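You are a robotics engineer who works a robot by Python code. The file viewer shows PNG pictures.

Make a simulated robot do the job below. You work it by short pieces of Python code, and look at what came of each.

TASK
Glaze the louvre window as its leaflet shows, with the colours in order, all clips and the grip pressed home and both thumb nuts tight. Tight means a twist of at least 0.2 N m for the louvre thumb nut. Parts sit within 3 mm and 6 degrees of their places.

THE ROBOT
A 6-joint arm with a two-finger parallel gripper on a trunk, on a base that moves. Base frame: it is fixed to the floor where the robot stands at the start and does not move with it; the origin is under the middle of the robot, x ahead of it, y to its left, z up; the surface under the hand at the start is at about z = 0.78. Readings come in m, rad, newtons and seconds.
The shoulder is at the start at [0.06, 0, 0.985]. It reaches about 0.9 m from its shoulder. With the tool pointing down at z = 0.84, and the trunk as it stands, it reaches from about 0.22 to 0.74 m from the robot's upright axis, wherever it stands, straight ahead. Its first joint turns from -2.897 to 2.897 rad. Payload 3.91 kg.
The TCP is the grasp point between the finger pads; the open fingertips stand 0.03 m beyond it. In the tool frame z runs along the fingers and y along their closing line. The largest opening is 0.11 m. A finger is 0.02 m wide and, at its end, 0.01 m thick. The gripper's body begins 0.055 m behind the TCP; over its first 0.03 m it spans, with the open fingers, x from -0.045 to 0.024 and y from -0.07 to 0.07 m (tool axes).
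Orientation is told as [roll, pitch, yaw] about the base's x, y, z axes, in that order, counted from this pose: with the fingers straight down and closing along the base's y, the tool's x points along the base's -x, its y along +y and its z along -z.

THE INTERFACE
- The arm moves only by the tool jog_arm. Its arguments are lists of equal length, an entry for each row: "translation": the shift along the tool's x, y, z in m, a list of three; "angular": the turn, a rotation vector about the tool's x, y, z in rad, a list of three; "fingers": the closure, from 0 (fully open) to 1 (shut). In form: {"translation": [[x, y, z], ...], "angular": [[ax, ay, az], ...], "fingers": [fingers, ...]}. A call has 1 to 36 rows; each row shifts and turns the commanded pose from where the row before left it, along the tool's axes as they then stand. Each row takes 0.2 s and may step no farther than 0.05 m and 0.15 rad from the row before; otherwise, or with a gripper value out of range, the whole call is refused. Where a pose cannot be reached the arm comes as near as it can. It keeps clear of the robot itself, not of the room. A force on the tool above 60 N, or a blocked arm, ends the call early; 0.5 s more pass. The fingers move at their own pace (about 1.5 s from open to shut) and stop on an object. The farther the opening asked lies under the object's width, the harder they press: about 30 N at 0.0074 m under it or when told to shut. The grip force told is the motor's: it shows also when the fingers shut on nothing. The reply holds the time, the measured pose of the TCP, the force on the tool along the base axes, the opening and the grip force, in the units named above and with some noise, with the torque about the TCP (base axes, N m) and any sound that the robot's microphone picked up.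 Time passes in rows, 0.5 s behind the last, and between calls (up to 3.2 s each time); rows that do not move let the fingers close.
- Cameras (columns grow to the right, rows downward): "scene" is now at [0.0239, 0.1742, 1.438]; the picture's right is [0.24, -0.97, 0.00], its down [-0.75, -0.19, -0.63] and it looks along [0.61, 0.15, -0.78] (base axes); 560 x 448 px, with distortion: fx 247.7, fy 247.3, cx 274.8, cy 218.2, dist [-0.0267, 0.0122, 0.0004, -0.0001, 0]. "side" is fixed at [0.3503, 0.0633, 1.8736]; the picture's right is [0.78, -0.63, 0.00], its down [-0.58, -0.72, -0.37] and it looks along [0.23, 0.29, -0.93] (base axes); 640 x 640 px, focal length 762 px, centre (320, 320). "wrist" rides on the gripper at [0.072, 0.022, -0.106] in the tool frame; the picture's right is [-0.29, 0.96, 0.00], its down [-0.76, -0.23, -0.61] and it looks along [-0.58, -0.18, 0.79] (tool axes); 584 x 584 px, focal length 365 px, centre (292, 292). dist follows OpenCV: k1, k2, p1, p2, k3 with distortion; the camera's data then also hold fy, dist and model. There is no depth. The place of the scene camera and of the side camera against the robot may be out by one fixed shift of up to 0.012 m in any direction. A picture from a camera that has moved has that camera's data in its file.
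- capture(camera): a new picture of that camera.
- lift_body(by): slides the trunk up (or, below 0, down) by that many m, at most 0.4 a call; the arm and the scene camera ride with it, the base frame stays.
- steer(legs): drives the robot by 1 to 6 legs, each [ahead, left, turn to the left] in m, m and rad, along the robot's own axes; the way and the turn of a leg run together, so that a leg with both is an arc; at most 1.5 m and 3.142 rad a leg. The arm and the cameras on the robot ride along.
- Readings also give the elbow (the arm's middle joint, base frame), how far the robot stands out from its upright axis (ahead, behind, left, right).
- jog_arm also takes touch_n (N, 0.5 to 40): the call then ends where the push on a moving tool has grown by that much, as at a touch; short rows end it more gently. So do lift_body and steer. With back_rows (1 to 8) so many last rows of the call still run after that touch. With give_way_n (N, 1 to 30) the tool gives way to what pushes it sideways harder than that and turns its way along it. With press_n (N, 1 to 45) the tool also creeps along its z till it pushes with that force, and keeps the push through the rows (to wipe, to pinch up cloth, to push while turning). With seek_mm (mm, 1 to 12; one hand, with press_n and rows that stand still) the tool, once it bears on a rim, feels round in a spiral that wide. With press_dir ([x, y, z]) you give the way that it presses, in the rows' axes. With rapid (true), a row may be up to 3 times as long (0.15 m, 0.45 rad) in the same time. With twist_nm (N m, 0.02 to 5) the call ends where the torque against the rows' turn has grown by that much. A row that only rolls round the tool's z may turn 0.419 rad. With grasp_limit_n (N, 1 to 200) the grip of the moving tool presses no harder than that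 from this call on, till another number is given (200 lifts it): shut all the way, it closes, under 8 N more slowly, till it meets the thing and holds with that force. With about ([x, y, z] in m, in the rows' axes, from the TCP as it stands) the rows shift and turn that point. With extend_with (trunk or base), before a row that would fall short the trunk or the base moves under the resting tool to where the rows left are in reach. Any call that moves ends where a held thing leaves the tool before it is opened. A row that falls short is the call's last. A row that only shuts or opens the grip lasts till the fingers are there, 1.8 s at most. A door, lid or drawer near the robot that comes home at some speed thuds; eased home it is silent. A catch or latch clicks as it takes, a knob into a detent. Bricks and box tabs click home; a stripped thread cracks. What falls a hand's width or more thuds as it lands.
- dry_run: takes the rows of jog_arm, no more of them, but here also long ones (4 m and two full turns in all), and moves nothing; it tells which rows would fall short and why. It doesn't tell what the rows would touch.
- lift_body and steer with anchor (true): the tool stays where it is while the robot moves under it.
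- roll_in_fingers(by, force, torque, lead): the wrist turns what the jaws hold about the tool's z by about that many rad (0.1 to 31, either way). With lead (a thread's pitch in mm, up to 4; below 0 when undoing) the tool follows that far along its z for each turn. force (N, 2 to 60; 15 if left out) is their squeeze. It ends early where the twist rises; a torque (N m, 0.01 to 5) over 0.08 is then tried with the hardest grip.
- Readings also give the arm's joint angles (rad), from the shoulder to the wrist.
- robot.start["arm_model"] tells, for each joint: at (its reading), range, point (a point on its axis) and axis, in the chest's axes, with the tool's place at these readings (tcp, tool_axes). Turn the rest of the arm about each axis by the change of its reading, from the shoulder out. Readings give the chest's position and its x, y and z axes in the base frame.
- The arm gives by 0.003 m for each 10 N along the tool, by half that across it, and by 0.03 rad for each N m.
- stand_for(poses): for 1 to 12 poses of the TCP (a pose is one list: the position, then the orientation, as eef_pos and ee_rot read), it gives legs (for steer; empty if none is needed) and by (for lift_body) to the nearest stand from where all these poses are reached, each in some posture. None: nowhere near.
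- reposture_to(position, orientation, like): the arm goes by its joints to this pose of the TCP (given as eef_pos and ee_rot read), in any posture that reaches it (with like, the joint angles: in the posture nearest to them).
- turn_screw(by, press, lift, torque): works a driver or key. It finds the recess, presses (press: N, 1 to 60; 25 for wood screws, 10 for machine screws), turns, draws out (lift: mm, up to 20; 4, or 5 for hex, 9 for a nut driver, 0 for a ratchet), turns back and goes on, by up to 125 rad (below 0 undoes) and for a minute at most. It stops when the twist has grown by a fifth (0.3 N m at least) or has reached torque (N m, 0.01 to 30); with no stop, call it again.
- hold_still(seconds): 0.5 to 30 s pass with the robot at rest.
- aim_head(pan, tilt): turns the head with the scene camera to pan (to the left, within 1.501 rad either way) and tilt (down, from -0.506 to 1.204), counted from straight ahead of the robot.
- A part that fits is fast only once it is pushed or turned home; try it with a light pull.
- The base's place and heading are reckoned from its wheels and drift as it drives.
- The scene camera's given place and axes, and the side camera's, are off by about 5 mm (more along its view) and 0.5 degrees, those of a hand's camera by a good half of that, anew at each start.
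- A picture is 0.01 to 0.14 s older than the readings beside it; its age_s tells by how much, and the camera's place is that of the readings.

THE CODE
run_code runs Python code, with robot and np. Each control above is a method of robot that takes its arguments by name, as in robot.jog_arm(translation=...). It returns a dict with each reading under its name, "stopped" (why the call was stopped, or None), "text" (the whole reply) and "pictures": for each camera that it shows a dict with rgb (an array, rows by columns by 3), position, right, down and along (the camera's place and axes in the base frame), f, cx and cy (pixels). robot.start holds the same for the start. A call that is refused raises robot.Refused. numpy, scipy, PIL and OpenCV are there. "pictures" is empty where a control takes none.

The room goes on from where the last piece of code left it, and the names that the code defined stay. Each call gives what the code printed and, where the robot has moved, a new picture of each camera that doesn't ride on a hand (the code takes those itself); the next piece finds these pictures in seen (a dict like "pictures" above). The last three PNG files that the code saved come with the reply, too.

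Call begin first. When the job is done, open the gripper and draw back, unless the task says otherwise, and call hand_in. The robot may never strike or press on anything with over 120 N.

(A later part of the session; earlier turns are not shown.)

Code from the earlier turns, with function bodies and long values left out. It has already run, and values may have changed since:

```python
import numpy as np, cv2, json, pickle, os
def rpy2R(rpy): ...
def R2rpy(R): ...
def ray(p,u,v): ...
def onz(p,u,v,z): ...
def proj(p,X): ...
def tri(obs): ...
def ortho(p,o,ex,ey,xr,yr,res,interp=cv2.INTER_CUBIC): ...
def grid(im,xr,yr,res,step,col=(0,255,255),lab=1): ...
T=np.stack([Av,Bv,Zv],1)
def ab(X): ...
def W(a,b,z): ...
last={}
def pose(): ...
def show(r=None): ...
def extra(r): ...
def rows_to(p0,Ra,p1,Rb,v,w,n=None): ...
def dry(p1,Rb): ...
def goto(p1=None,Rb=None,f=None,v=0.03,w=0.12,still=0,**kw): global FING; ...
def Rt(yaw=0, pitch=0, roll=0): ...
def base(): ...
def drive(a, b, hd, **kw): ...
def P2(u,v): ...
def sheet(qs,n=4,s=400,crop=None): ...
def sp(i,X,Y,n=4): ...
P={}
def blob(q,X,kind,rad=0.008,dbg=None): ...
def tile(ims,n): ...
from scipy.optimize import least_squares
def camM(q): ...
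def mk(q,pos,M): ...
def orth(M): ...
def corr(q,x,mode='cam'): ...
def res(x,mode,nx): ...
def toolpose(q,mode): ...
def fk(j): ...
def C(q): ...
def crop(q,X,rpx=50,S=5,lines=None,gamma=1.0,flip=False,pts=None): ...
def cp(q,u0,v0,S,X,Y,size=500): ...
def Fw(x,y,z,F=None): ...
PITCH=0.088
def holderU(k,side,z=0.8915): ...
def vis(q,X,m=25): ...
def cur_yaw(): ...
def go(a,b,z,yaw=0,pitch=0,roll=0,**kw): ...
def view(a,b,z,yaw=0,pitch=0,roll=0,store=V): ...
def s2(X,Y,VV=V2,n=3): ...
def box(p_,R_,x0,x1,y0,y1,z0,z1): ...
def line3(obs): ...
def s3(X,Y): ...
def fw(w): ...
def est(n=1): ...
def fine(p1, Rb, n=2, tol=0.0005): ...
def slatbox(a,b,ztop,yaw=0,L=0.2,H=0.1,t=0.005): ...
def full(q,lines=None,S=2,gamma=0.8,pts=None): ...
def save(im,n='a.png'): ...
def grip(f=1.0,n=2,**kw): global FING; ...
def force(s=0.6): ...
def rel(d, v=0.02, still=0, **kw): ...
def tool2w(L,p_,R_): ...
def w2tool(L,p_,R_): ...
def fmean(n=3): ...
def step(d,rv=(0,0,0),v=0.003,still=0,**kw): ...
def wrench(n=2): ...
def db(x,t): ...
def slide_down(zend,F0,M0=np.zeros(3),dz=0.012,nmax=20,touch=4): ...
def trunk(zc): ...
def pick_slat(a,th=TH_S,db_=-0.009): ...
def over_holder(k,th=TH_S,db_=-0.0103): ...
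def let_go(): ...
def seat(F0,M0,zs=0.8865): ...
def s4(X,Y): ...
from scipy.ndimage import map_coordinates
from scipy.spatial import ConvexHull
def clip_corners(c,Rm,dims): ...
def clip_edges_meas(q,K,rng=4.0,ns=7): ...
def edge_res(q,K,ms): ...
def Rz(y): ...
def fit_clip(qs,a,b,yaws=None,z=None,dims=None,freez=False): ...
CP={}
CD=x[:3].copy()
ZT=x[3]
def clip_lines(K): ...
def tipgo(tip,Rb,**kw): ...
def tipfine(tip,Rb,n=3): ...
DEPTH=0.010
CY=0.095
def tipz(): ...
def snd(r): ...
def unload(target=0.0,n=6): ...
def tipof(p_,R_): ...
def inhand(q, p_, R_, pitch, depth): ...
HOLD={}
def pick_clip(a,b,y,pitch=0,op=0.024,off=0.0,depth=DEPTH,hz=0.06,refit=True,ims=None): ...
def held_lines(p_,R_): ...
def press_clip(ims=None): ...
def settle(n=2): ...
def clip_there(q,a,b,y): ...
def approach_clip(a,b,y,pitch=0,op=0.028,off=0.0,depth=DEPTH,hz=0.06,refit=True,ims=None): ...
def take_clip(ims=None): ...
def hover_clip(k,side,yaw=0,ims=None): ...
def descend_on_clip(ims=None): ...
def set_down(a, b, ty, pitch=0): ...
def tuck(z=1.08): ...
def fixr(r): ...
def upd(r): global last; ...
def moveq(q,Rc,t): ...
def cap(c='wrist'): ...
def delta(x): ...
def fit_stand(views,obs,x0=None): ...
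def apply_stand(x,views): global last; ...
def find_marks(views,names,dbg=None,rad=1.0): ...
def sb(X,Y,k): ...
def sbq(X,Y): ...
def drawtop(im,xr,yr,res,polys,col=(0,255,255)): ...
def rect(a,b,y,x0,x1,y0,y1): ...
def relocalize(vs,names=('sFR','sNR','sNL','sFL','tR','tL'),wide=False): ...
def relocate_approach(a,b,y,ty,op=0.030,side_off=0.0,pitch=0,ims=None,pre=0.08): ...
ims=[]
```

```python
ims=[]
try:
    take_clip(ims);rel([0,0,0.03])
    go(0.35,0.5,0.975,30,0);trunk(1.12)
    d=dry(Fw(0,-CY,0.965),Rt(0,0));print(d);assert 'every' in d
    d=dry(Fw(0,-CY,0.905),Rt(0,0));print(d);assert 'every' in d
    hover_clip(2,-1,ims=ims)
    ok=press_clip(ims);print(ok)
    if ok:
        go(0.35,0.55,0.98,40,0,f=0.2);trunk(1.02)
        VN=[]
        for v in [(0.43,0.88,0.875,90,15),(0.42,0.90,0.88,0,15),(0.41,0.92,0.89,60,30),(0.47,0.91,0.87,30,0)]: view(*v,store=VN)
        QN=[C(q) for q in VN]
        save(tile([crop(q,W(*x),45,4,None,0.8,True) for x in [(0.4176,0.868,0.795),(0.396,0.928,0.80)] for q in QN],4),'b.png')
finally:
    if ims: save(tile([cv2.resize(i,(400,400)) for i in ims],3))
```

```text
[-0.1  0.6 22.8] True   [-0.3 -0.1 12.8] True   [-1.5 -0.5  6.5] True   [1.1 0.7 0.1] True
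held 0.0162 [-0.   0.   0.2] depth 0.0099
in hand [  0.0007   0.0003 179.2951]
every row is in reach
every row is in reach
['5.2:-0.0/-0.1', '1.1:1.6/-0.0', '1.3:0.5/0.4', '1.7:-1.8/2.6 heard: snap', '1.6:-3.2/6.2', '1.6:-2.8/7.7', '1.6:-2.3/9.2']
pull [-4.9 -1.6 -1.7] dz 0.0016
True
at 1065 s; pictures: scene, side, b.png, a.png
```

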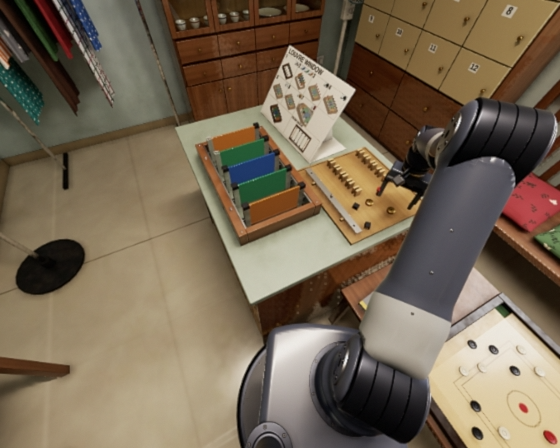

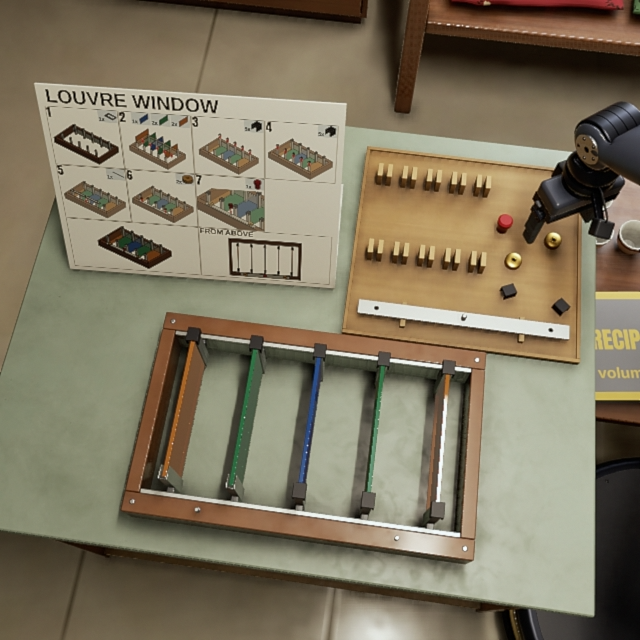

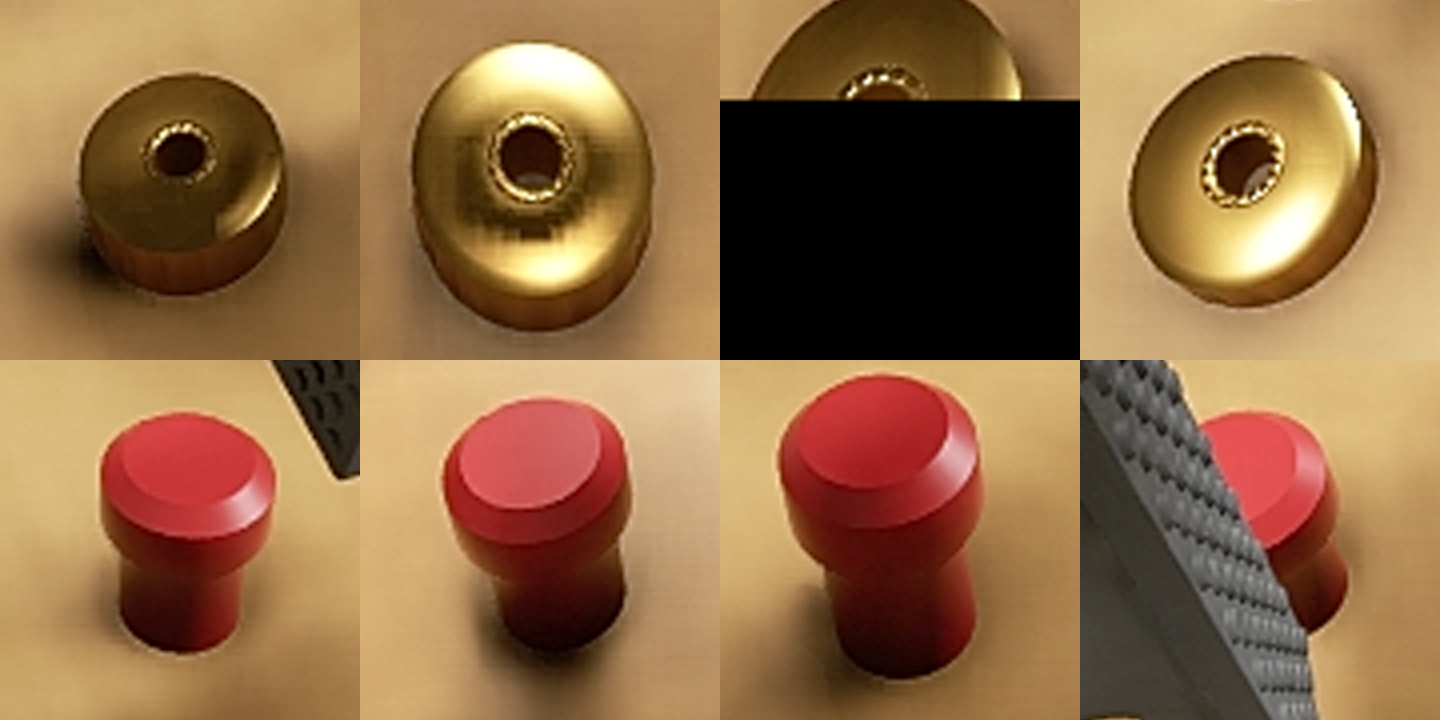

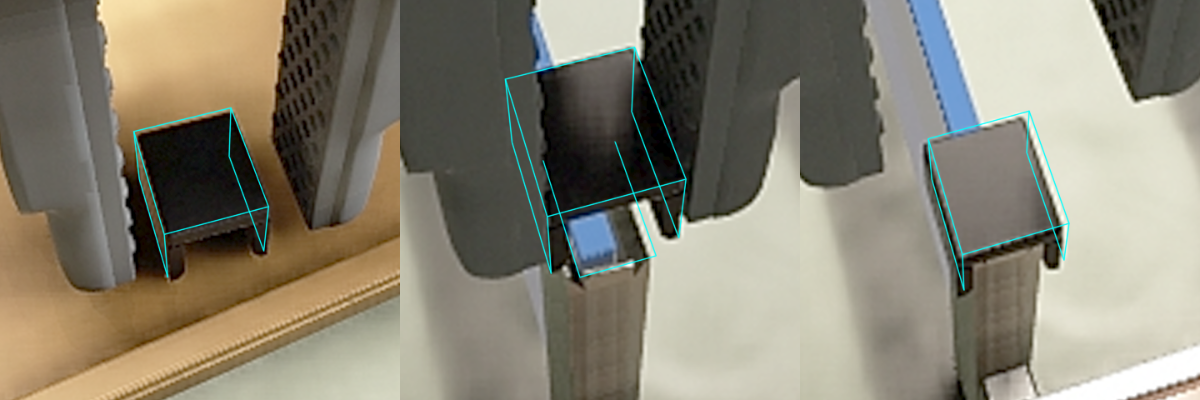

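```python
ANG=np.linspace(0,2*np.pi,72,endpoint=False)
def circ(c,r,Rm=None,closed=False):
    Rm=T if Rm is None else Rm;A=np.r_[ANG,0] if closed else ANG
    return c+r*(np.cos(A)[:,None]*Rm[:,0]+np.sin(A)[:,None]*Rm[:,1])
def rev_pts(c,prof,Rm=None):
    Rm=T if Rm is None else Rm
    return np.concatenate([circ(c+Rm[:,2]*z,r,Rm) for r,z in prof])
def hull_meas(q,K,rng,thr=25,keep=None):
    uv=proj(q,K);h=ConvexHull(uv).vertices;img=q['rgb'].astype(float);cen=uv[h].mean(0);out=[]
    for m_ in range(0,len(h),2):
        i=h[m_];d=uv[h[(m_+1)%len(h)]]-uv[h[m_-1]];n=np.array([-d[1],d[0]]);n/=np.linalg.norm(n)
        if n@(uv[i]-cen)<0: n=-n
        x=uv[i]
        if not(8<x[0]<576 and 8<x[1]<345-0.19*x[0]): continue
        if keep is not None and not keep(i,x,n): continue
        ss=np.arange(-rng-1.5,rng+1.51,0.25)
        pr=np.stack([map_coordinates(img[...,c],[x[1]+ss*n[1],x[0]+ss*n[0]],order=1) for c in range(3)],1)
        g=np.linalg.norm(pr[6:]-pr[:-6],axis=1);sg=(ss[6:]+ss[:-6])/2;m=np.argmax(g)
        if g[m]<thr or m in(0,len(g)-1): continue
        w=np.clip(g[max(0,m-4):m+5]-0.5*g[m],0,None);s_=(w*sg[max(0,m-4):m+5]).sum()/w.sum()
        out.append((i,x+s_*n,n))
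    return out
def hull_res(q,K,ms):
    if not ms: return np.zeros(0)
    uv=proj(q,K);return np.array([n@(x-uv[i]) for i,x,n in ms])
def fit_rev(qs,Kf,x0,prior,rngs=(6,4,2.5,2),keep=None):
    x=np.array(x0,float);x0=x.copy()
    for rng in rngs:
        ms=[hull_meas(q,Kf(x,j),rng,keep=keep) for j,q in enumerate(qs)]
        f=lambda x:np.concatenate([hull_res(q,Kf(x,j),m) for j,(q,m) in enumerate(zip(qs,ms))]+[(x-x0)/np.array(prior)*0.5])
        s=least_squares(f,x,loss='cauchy',f_scale=0.6,x_scale=0.001);x=s.x
    return x,np.median(abs(s.fun)),int((abs(s.fun)<0.8).sum()),len(s.fun)
ZF=0.7875
qq=[QN[0],QN[1],QN[3]]
def Kn(x,j): return rev_pts(W(x[0],x[1],ZF)+x[4+3*j:7+3*j],[(x[2],0),(x[2],x[3])])
x,*e=fit_rev(qq,Kn,[0.4176,0.868,0.011,0.009]+[0]*9,[1,1,1,1]+[0.0005]*9);print('nut',x[:4],e)
NR,NH=x[2],x[3];nut1=x[:2].copy()
qq=QN[:3]
def Kg(x,j): return rev_pts(W(x[0],x[1],ZF)+x[6+3*j:9+3*j],[(x[4],0),(x[2],x[5]),(x[2],x[3]-0.0025),(x[2]-0.0025,x[3])])
x,*e=fit_rev(qq,Kg,[0.396,0.928,0.01,0.027,0.0075,0.017]+[0]*9,[1,1,1,1,1,0.002]+[0.0005]*9);print('grip',x[:6],e)
GPROF=[(x[4],0),(x[2],x[5]),(x[2],x[3]-0.0025),(x[2]-0.0025,x[3])];grip0=x[:2].copy()
NPROF=[(NR,0),(NR,NH)]
def rev_lines(c,prof,Rm=None):
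    Rm=T if Rm is None else Rm
    return [circ(c+Rm[:,2]*z,r,Rm,True) for r,z in prof]
save(tile([crop(q,W(*nut1,0.795),45,4,rev_lines(W(*nut1,ZF),NPROF),0.8,True) for q in QN[:2]]+[crop(q,W(*grip0,0.8),45,4,rev_lines(W(*grip0,ZF),GPROF),0.8,True) for q in QN[:2]],4))
```

```text
nut [0.4169 0.8688 0.0131 0.0096] [np.float64(0.09047818351054764), 111, 119]
grip [0.3977 0.9273 0.0119 0.0305 0.0089 0.0207] [np.float64(0.10669067515811971), 120, 123]
at 1065 s; pictures: a.png
```

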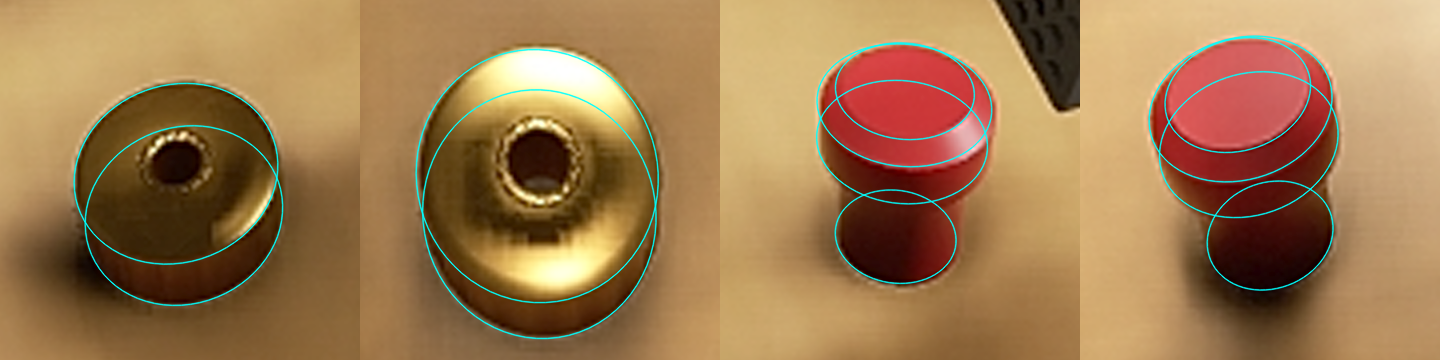

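```python
def locate_round(a,b,zf,prof,yaw,hz=0.065,ims=None):
    Rc=Rt(yaw,0);c=W(a,b,zf)
    go(*ab(c+[0,0,0.13]-0.03*Rc[:,2]),yaw,0,f=fw(0.07),still=2)
    r=tipgo(c+[0,0,hz+0.012],Rc,v=0.015,still=3);assert 'short' not in r['text'],r['text']
    qs=[]
    for d in ([0,0,0],[0,0,-0.006],[0,0,-0.006]):
        if any(d): step(d,v=0.003,still=1)
        qs.append(C(cap()))
    x,*e=fit_rev(qs,lambda x,j:rev_pts(W(x[0],x[1],zf),prof),[a,b],[1,1],rngs=(9,6,4,2.5,2));print('round',((x-[a,b])*1000).round(1),e)
    if ims is not None: ims.append(crop(qs[-1],c,60,3,rev_lines(W(*x,zf),prof),0.8,True))
    assert e[1]>0.35*e[2] and e[2]>50
    return x
def pick_round(a,b,zf,prof,htip,op,yaw,ims=None,**kw):
    a,b=locate_round(a,b,zf,prof,yaw,ims=ims)
    Rc=Rt(yaw,0);tip=W(a,b,zf+htip);top=max(z for r,z in prof)-htip
    grip(fw(op),3)
    tipgo(tip+[0,0,top+0.018],Rc,v=0.004,still=2);tipfine(tip+[0,0,top+0.018],Rc,2)
    for dz in (top+0.007,top*0.6,0.0):
        p_,R_=pose();d=ab(tip-tipof(p_,R_))+[0,0,dz];d[:2]*=0.4
        r=step(d,v=0.002,touch_n=3);assert not r['stopped'],r['text']
    (p_,R_),q=tipfine(tip,Rc,2)
    if ims is not None: ims.append(crop(C(q),tip,60,3,rev_lines(W(a,b,zf),prof),0.8,True))
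    h=0.5*(tipof(p_,R_)[2]-zf+htip)
    grip(1.0,3,**kw);F,M=wrench(1);print('held',last['grip_width'],last['grip_force'],F.round(1),round(h,4))
    assert abs(last['grip_width']-2*max(r for r,z in prof))<0.003
    HOLD.clear();HOLD.update(h=h,prof=prof,op=op)
    rel([0,0,0.04],v=0.007,still=1)
    (p_,R_),q=est()
    if ims is not None: ims.append(crop(C(q),tipof(p_,R_),60,3,rev_lines(tipof(p_,R_)+R_[:,2]*h,prof),0.8,True))
def put_round(a,b,zf,yaw):
    Rc=Rt(yaw,0);tip=W(a,b,zf+HOLD['h'])
    p_=pose()[0];rel([0,0,max(0.005,0.95-p_[2])])
    go(a,b,0.95,yaw,0);tipgo(tip+[0,0,0.03],Rc,v=0.015,still=2);tipgo(tip+[0,0,0.007],Rc,v=0.005,still=2)
    r=step([0,0,-0.014],v=0.001,touch_n=2.5);X=ab(tipof(*pose()));print('down',X,'floor',X[2]-HOLD['h'],bool(r['stopped']))
    assert r['stopped']
    grip(fw(HOLD['op']+0.004),3);rel([0,0,0.05],v=0.006,still=1);rel([0,0,0.06])
    return X[:2]
ims=[]
try:
    pick_round(*nut1,ZF,NPROF,0.0025,0.037,70,ims)
    n1=put_round(0.47,0.45,0.7805,70)
finally:
    if ims: save(tile(ims,3))
```

```text
round [-0.3  0.2] [np.float64(0.30460322371987747), 99, 108]
held 0.025 30.3 [-0.  -0.5 -0.2] 0.0027
down [0.4705 0.4491 0.7814] floor 0.7786892722574749 True
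at 1099 s; pictures: scene, side, a.png
```

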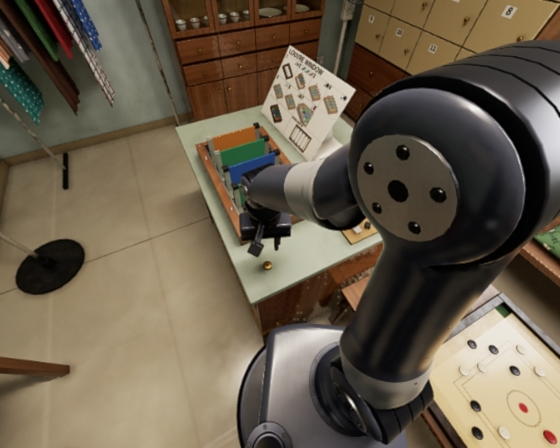

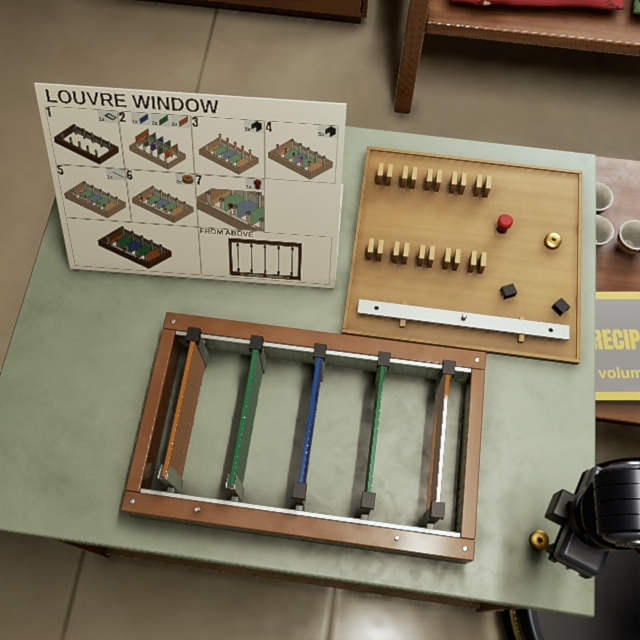

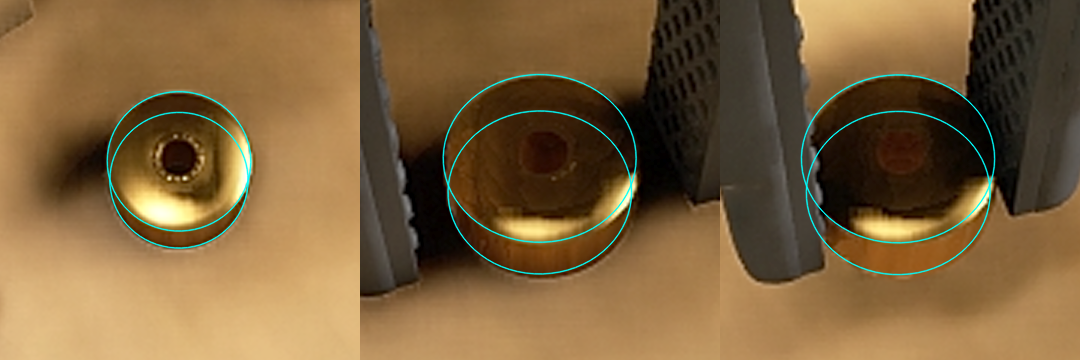

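```python
ims=[]
try:
    pick_round(0.4781,0.9130,ZF,NPROF,0.0025,0.037,70,ims)
    n2=put_round(0.47,0.53,0.7795,70)
    pick_round(*grip0,ZF,GPROF,0.013,0.035,70,ims)
    g1=put_round(0.47,0.61,0.7795,70)
finally:
    if ims: save(tile([cv2.resize(i,(260,260)) for i in ims],6))
```

```text
round [-1.5  0.2] [np.float64(0.28685438720887113), 101, 106]
held 0.025 29.7 [0.1 0.3 0.1] 0.0027
down [0.4699 0.531  0.7826] floor 0.7798978684690911 True
round [0.1 0.1] [np.float64(0.6032674258212991), 71, 114]
held 0.0224 30.5 [ 0.3 -0.1 -0. ] 0.0133
down [0.4734 0.6098 0.7915] floor 0.778175514041263 True
at 1170 s; pictures: scene, side, a.png
```

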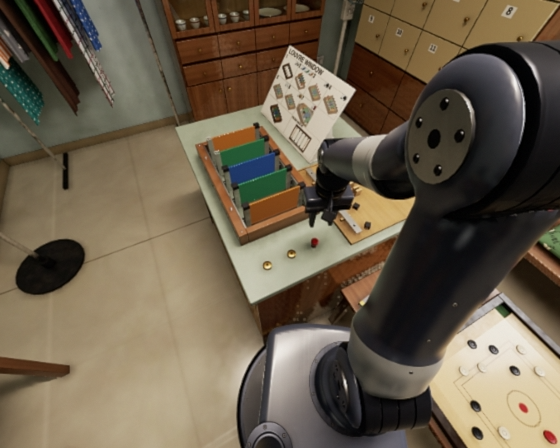

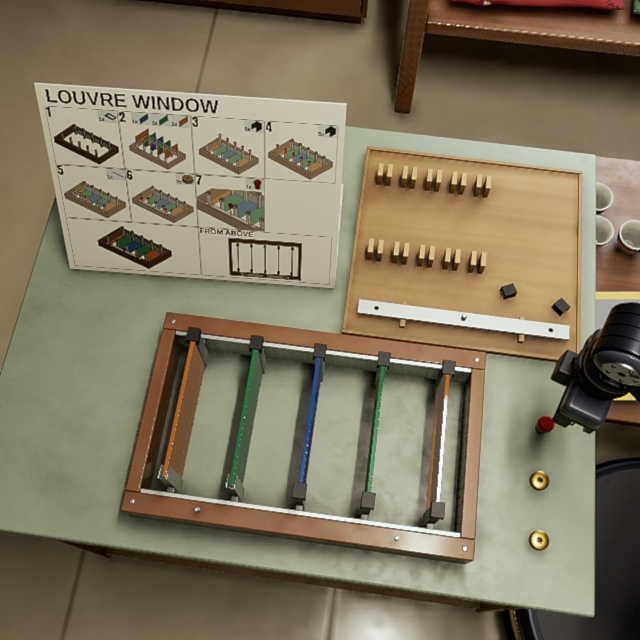

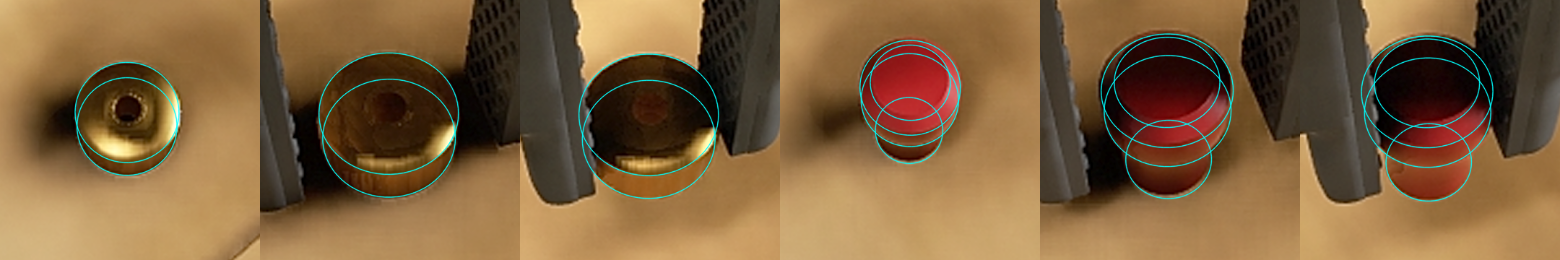

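```python
X,hd=tuck();go(*X,hd,0,f=0.0,still=1)
drive(0.92,0.36,58);drive(0.92,0.0,0);drive(0.385,0.0,0);drive(0.385,0.045,0)
VV=[]
for v in [(0.32,0.43,0.97,0,0),(0.33,0.66,0.97,0,0),(-0.03,0.43,0.97,0,0)]: view(*v,store=VV)
o=[]
for q in VV:
    o.append(full(C(q),S=1,pts=[P[k] for k in('sFR','sNR','sNL','tR','tL') if vis(C(q),P[k])]))
save(np.hstack(o))
```

```text
base [0.9159 0.3599] 57.9 out [0.446, 0.296, 0.296, 0.296] None 
base [0.9184 0.0015] -0.8 out [0.446, 0.296, 0.296, 0.296] None 
base [ 0.3892 -0.0012] 0.2 out [0.446, 0.296, 0.296, 0.296] None 
base [0.3803 0.0463] 0.2 out [0.446, 0.296, 0.296, 0.296] None
at 1192 s; pictures: scene, side, a.png
```

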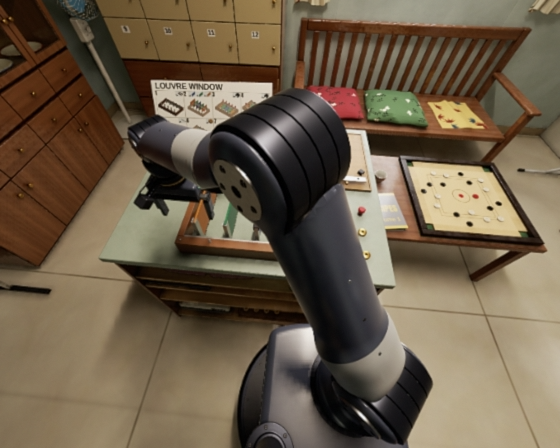

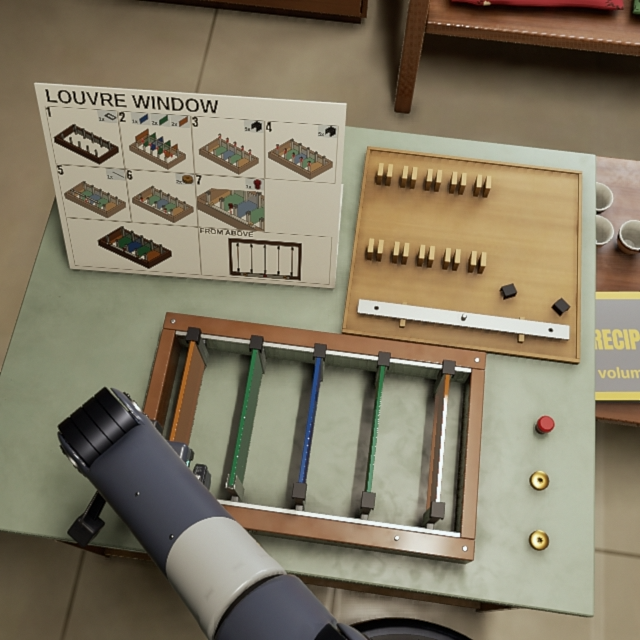

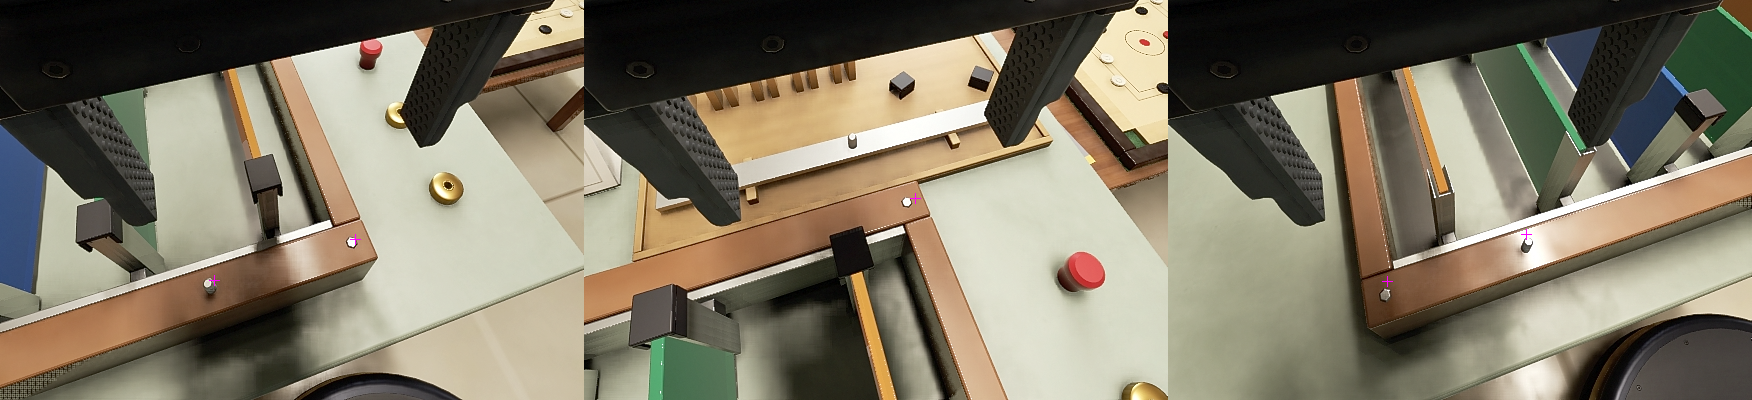

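```python
def sv(X,Y,k): return (int(X//584),k,583-X%584,399-Y)
s=fit_stand(VV,[sv(351,242,'sNR'),sv(209,286,'tR'),sv(907,202,'sFR'),sv(1385,295,'sNL'),sv(1527,245,'tL')]);print(s.x*1000,np.abs(s.fun).max());apply_stand(s.x,VV)
print(ab([*base()[:2],0]))
go(0.3,0.45,1.0,0,0)
drive(0.385,0.062,0)
VA,dbg=relocalize([(0.32,0.43,0.965,0,0),(0.30,0.43,0.965,100,0),(0.33,0.66,0.965,60,0),(0.33,0.66,0.965,0,0),(-0.03,0.43,0.965,0,0),(-0.02,0.43,0.965,90,0),(-0.02,0.43,0.965,150,0),(0.03,0.42,0.965,20,0)])
o=[crop(C(VA[i]),Fw((k-2)*PITCH,-0.095,0.8915),33,4,[holderU(k,-1)],0.7) for i,k in[(4,0),(5,0),(6,0),(7,0),(7,1)]]
save(tile(o,5))
for k,yw,pt in(('c3',-65,15),('c4',46,15)):
    Rc=Rt(yw,pt);print(k,[dry(W(*CP[k][:2],0.793+dz)-0.03*Rc[:,2],Rc)[:50] for dz in (0,0.06,0.12)])
```

```text
[  5.3347   2.6761  -0.3481 -13.4976   0.2166  -0.0795] 1.1420653182665887
[0.3781 0.0475 0.    ]
base [0.3861 0.0576] -0.0 out [0.45, 0.296, 0.296, 0.296] None 
fine [-0.8 -0.2  0.1  1.   0.1  0.2] [(0, 'sNR', -0.6, -1.8), (0, 'tR', -0.2, -1.7), (1, 'sNR', -0.2, 0.5), (1, 'tR', -0.5, 0.7), (2, 'sFR', 0.0, 1.2), (3, 'sFR', 0.3, -0.3), (4, 'sNL', 0.1, -1.2), (5, 'tL', -0.7, -2.1), (6, 'sNL', 0.3, 0.6), (6, 'tL', -0.2, 0.6), (7, 'sNL', -2.3, 1.2), (7, 'tL', -1.8, 2.3)]
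c3 ['every row is in reach', 'every row is in reach', 'every row is in reach']
c4 ['every row is in reach', 'every row is in reach', 'every row is in reach']
at 1219 s; pictures: scene, side, a.png
```

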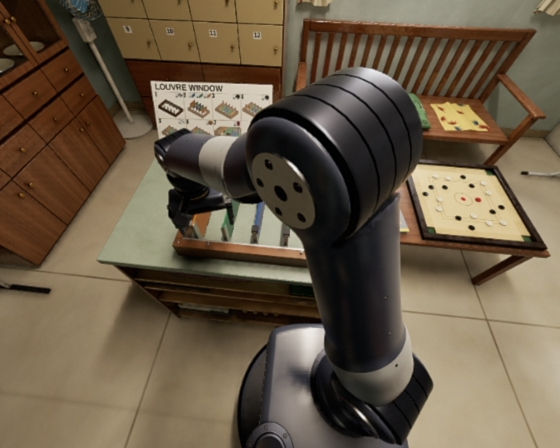

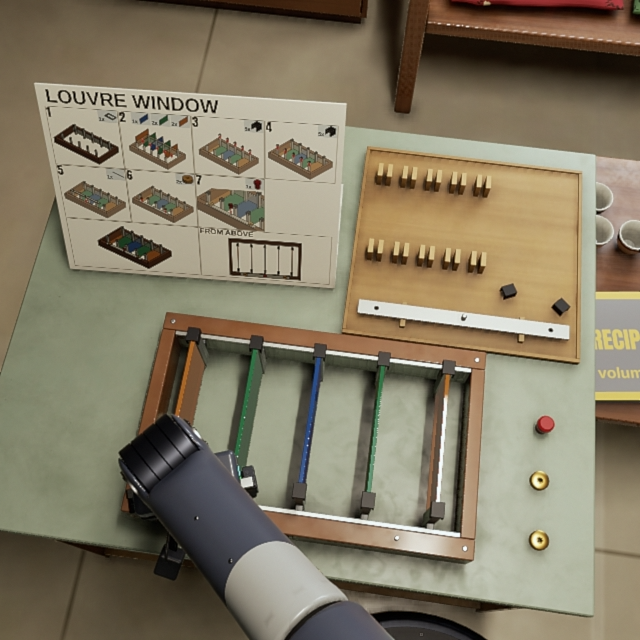

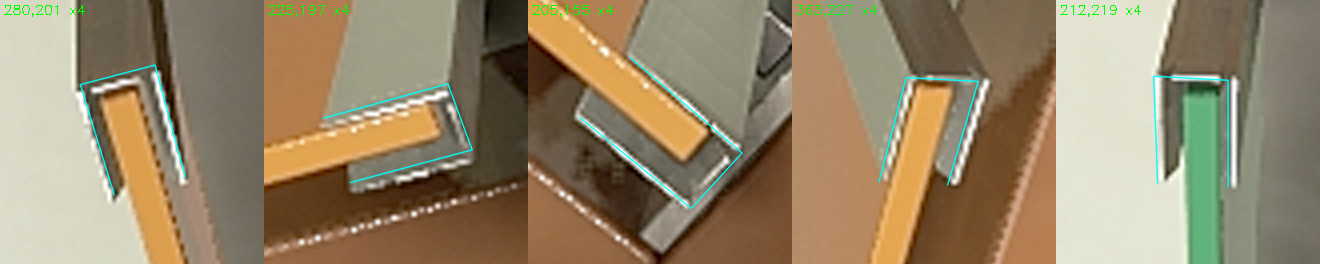

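```python
ims=[]
try:
    approach_clip(*CP['c4'],pitch=15,op=0.027,ims=ims)
    take_clip(ims);rel([0,-0.03,0.03])
    hover_clip(0,-1,ims=ims)
    ok=press_clip(ims);print(ok)
    if ok:
        rel([0,0,0.03]);go(0.40,0.74,0.97,-30,15);a,b,y=CP['c3'];approach_clip(a,b,y-np.pi,pitch=15,op=0.028,ims=ims)
finally:
    if ims: save(tile([cv2.resize(i,(320,320)) for i in ims],5))
```

```text
refit [ 0.2 -0.1] -0.1 71.0 84 0.31
   [ 1.4 -0.7 22.7] True   [-0.1  0.  13.3] True   [-1.  -0.9  5.6] True   [-1.4 -0.2  0.8] True
held 0.016 [-0.1  0.1  0.3] depth 0.0095
in hand [  0.0011   0.0001 160.7477]
['3.1:0.3/-0.4', '3.1:-0.2/0.2', '0.6:-0.6/0.4', '-0.2:-0.7/2.4 heard: snap', '-0.2:-0.4/4.7', '-0.2:0.2/6.7', '-0.2:-1.4/10.3']
pull [-0.5 -0.8 -0.9] dz -0.0002
True
refit [-0.4  1.3] 0.5 95.0 98 0.13
at 1295 s; pictures: scene, side, a.png
```

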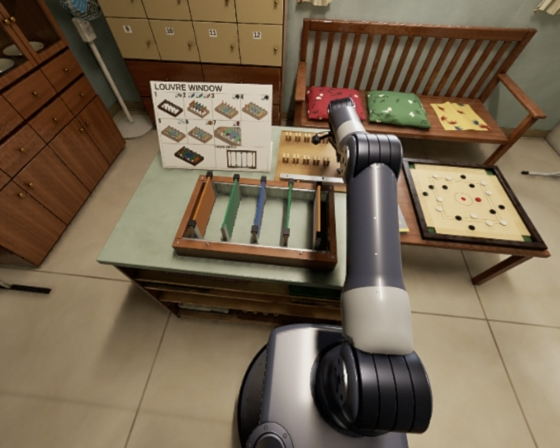

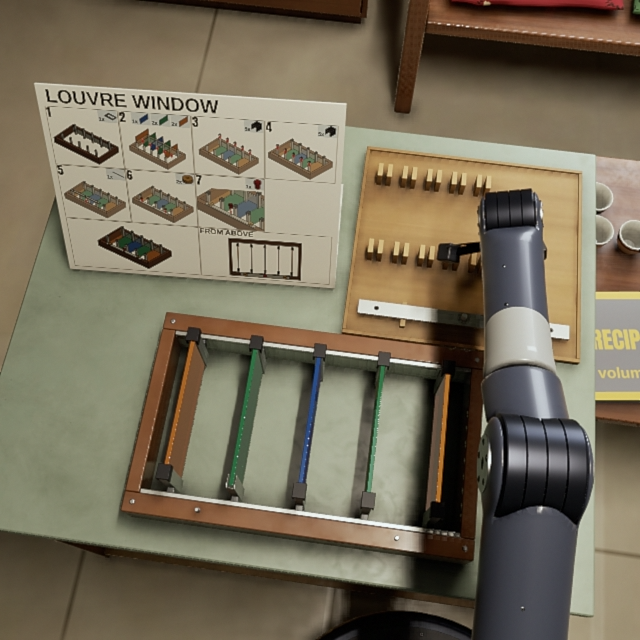

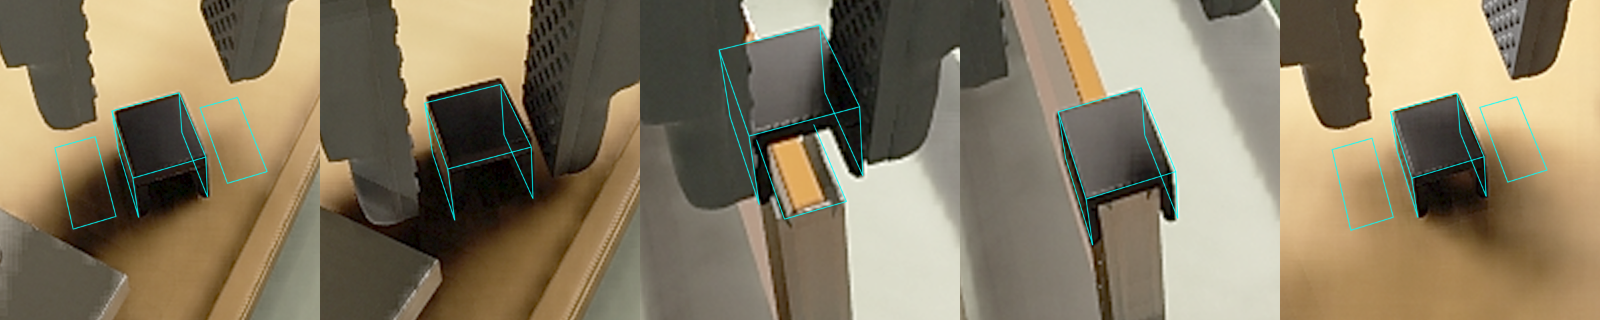

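```python
ims=[]
try:
    take_clip(ims);rel([0,-0.03,0.03])
    hover_clip(1,-1,ims=ims)
    ok=press_clip(ims);print(ok)
finally:
    if ims: save(tile([cv2.resize(i,(320,320)) for i in ims],3))
if ok:
    grip(0,3);VS=[]
    for v in [(0.02,0.41,0.945,30,25),(0.01,0.405,0.935,-40,20),(0.0,0.41,0.945,85,20),(0.27,0.41,0.945,-30,20),(0.27,0.405,0.935,40,20),(0.27,0.41,0.945,95,15)]:
        d=dry(W(*v[:3]),Rt(*v[3:]))
        if 'every' in d: view(*v,store=VS)
        else: print(v,d)
    VBar=[]
    go(0.3,0.6,0.98,0,0)
    for v in [(0.24,0.76,0.90,20,10),(0.22,0.765,0.90,95,0),(0.35,0.77,0.90,0,10),(0.35,0.76,0.90,90,10),(0.47,0.765,0.89,0,10),(0.46,0.76,0.89,-80,0)]:
        d=dry(W(*v[:3]),Rt(*v[3:]))
        if 'every' in d:
            if abs(v[3]-cur_yaw())>30 or len(VBar)==0: go(*v[:2],0.95,*v[3:])
            view(*v,store=VBar)
        else: print(v,d)
    save(sheet(VS+VBar,4,400),'b.png')
```

```text
[-0.8 -1.7 20.4] True   [ 0.8 -1.9 12.8] True   [-0.5 -0.4  7.7] True   [-0.7  0.5 -1.3] True
held 0.016 [ 0.  -0.1  1.5] depth 0.0108
in hand [  0.0007   0.0002 147.1126]
['4.4:-0.4/-0.1', '4.0:-0.8/-0.2', '1.2:-0.8/-0.9 heard: snap', '1.2:-0.5/2.3', '1.3:-2.9/4.4', '1.3:-0.1/7.2', '1.3:0.6/9.5']
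pull [-2.   2.2 -2.9] dz 0.0012
True
at 1382 s; pictures: scene, side, a.png, b.png
```

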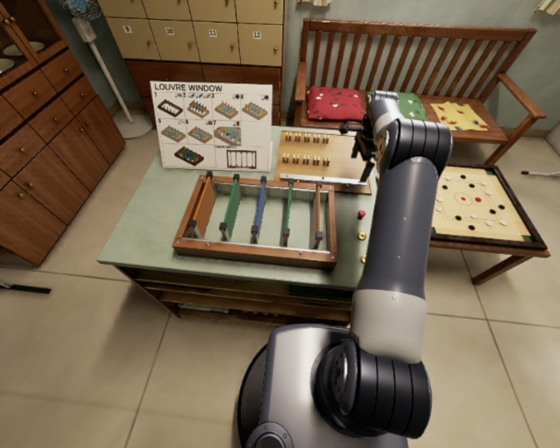

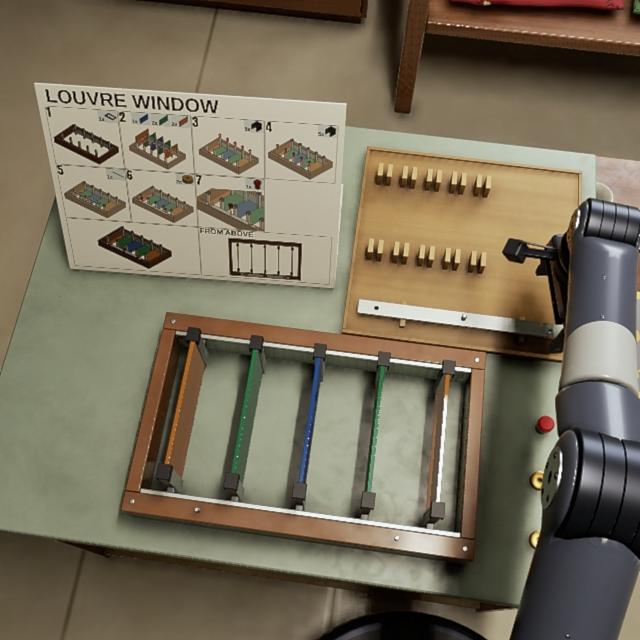

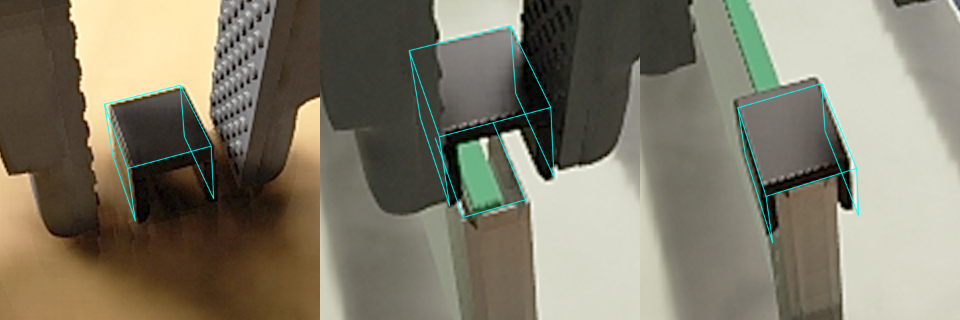

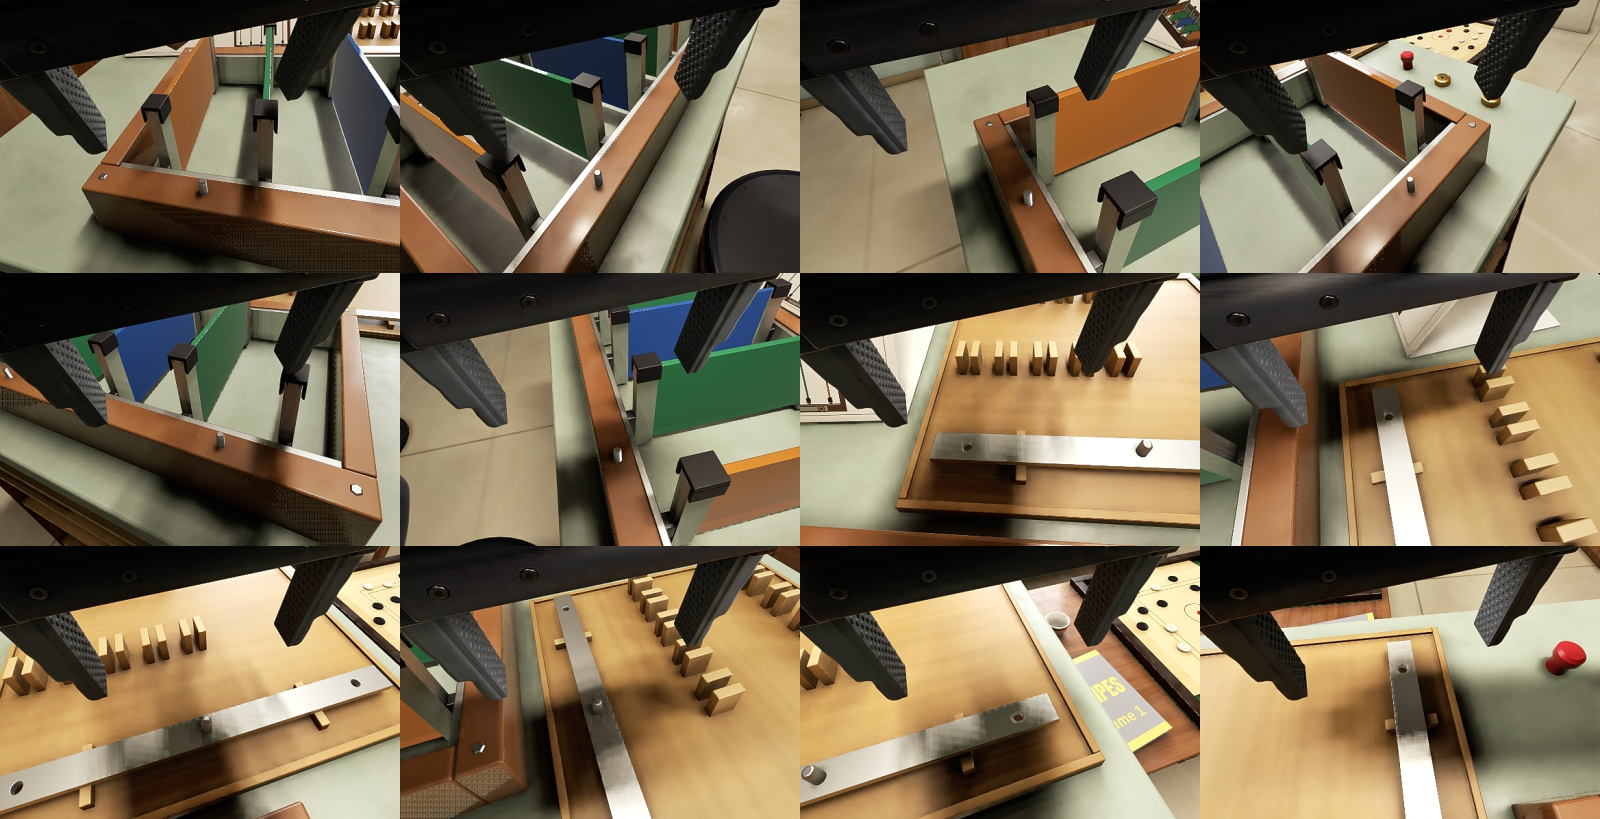

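```python
QS=[C(q) for q in VS];QR=[C(q) for q in VBar]
ST={};o=[]
for k,qq in(('tL',QS[:3]),('tR',QS[3:])):
    a,b,_=ab(P[k])
    K=lambda x,j:rev_pts(W(x[0],x[1],0)+x[5+3*j:8+3*j],[(x[2],x[3]),(x[2],x[4])])
    x,*e=fit_rev(qq,K,[a,b,0.003,0.838,0.853]+[0]*9,[1]*5+[0.0005]*9,rngs=(4,3,2,2));print(k,x[:5],e);ST[k]=x[:5]
    o+=[crop(q,P[k],22,6,rev_lines(W(x[0],x[1],0)+x[5+3*j:8+3*j],[(x[2],x[3]),(x[2],x[4])]),0.7,True) for j,q in enumerate(qq)]
BH={}
for k,ids in(('hL',(0,1,2)),('hR',(2,4,5))):
    qq=[QR[i] for i in ids];a,b,_=ab(P[k])
    K=lambda x,j:rev_pts(W(x[0],x[1],0)+x[4+3*j:7+3*j],[(x[2],x[3])])
    x,*e=fit_rev(qq,K,[a,b,0.0037,0.8035]+[0]*9,[1]*4+[0.0005]*9,rngs=(4,3,2,2));print(k,x[:4],e);BH[k]=x[:4]
    o+=[crop(q,P[k],22,6,rev_lines(W(x[0],x[1],0)+x[4+3*j:7+3*j],[(x[2],x[3])]),0.7,True) for j,q in enumerate(qq)]
qq=[QR[i] for i in(0,2,4)]
K=lambda x,j:rev_pts(W(x[0],x[1],0)+x[5+3*j:8+3*j],[(x[2],x[3]),(x[2],x[4]-0.001),(x[2]-0.001,x[4])])
x,*e=fit_rev(qq,K,[0.3437,0.7545,0.004,0.8035,0.819]+[0]*9,[1]*5+[0.0005]*9,rngs=(5,3,2,2));print('pin',x[:5],e);PIN=x[:5]
o+=[crop(q,W(x[0],x[1],0.811),22,6,rev_lines(W(x[0],x[1],0)+x[5+3*j:8+3*j],[(x[2],x[3]),(x[2],x[4])]),0.7,True) for j,q in enumerate(qq)]
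o+=[crop(QR[0],W(0.186,0.755,0.80),33,4,box(W(0.3437,0.7548,0.8035),T,-0.158,0.158,-0.011,0.011,-0.005,0),0.7,True),crop(QR[4],W(0.50,0.755,0.80),33,4,box(W(0.3437,0.7548,0.8035),T,-0.158,0.158,-0.011,0.011,-0.005,0),0.7,True)]
save(tile(o,6))
```

```text
tL [0.0093 0.4167 0.0029 0.8397 0.8517] [np.float64(0.19251711998600116), 100, 121]
tR [0.2728 0.4177 0.0028 0.8381 0.851 ] [np.float64(0.20828788097841122), 104, 122]
hL [0.213  0.7551 0.0038 0.8041] [np.float64(0.18450563191336378), 100, 112]
hR [0.4771 0.7563 0.0039 0.801 ] [np.float64(0.15614692639147087), 110, 117]
pin [0.3445 0.7555 0.0038 0.8032 0.8168] [np.float64(0.1669727970232053), 91, 111]
at 1382 s; pictures: a.png
```

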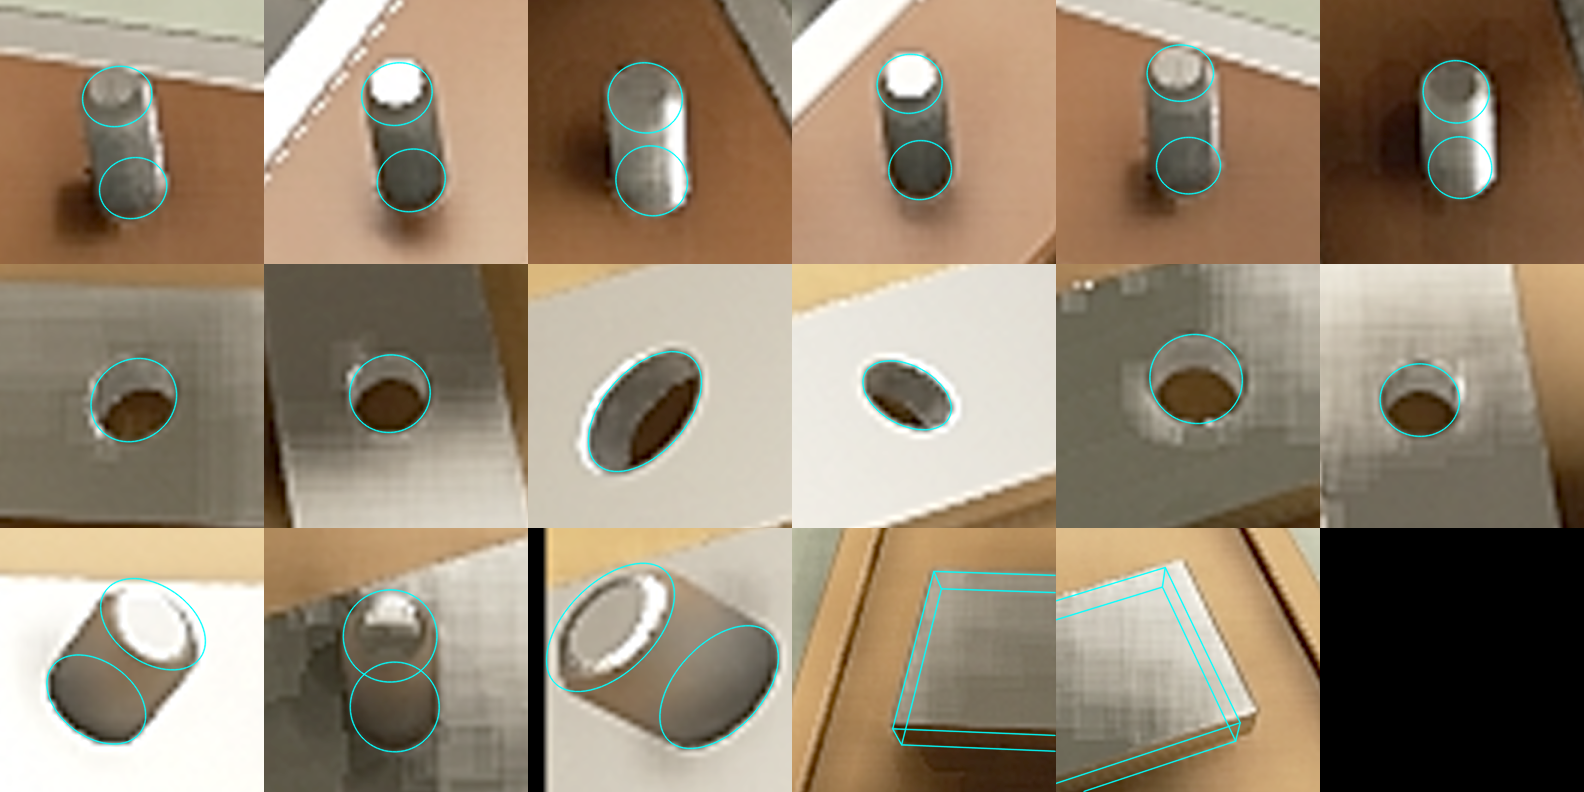

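```python
BA,BB,BZ,BYAW=0.3447,0.7556,0.8030,0.002
Rb=Rt(90+np.degrees(BYAW),0);tip=W(BA-0.032,BB,BZ-0.0058)
go(0.34,0.74,0.96,0,0);go(BA-0.032,BB,0.93,90,0,f=fw(0.036),still=2)
tipgo(tip+[0,0,0.03],Rb,v=0.01,still=2);(p_,R_),q=tipfine(tip+[0,0,0.03],Rb)
def bar_lines(c,Rm): return box(c,Rm,-0.16,0.16,-0.011,0.011,-0.004,0)+rev_lines(c,[(0.004,0),(0.004,0.0128),(0.003,0.0138)],Rm)+[circ(c+Rm[:,0]*s*0.132,0.0039,Rm,True) for s in(-1,1)]
o=[full(C(q),bar_lines(W(BA,BB,BZ),Rz(BYAW)))[:,300:900]]
r=tipgo(tip,Rb,v=0.003,touch_n=3);assert not r['stopped']
(p_,R_),q=tipfine(tip,Rb);print(ab(tipof(p_,R_)))
grip(1.0,3);print(last['grip_width'],wrench(1))
(pg,Rg),qg=est();print(ab(tipof(pg,Rg)))
rel([0,0,0.03],v=0.005,still=2);F0,M0=wrench(3);print(F0,M0)
(p_,R_),q=est()
BT=(np.array([0.032,0,0.03-0.0058]),Rt(90,0).T@Rz(0))
o+=[full(C(q),bar_lines(p_+R_@BT[0],R_@BT[1]))[:,300:900]]
save(np.hstack(o))
```

```text
[0.3122 0.7564 0.7968]
0.021 (array([ 0.1771, -0.0768,  0.52  ]), array([ 0.0067,  0.0496, -0.03  ]))
[0.3118 0.7563 0.7969]
[ 0.0083 -0.115  -1.2267] [-0.0002  0.0283  0.0133]
at 1403 s; pictures: scene, side, a.png
```

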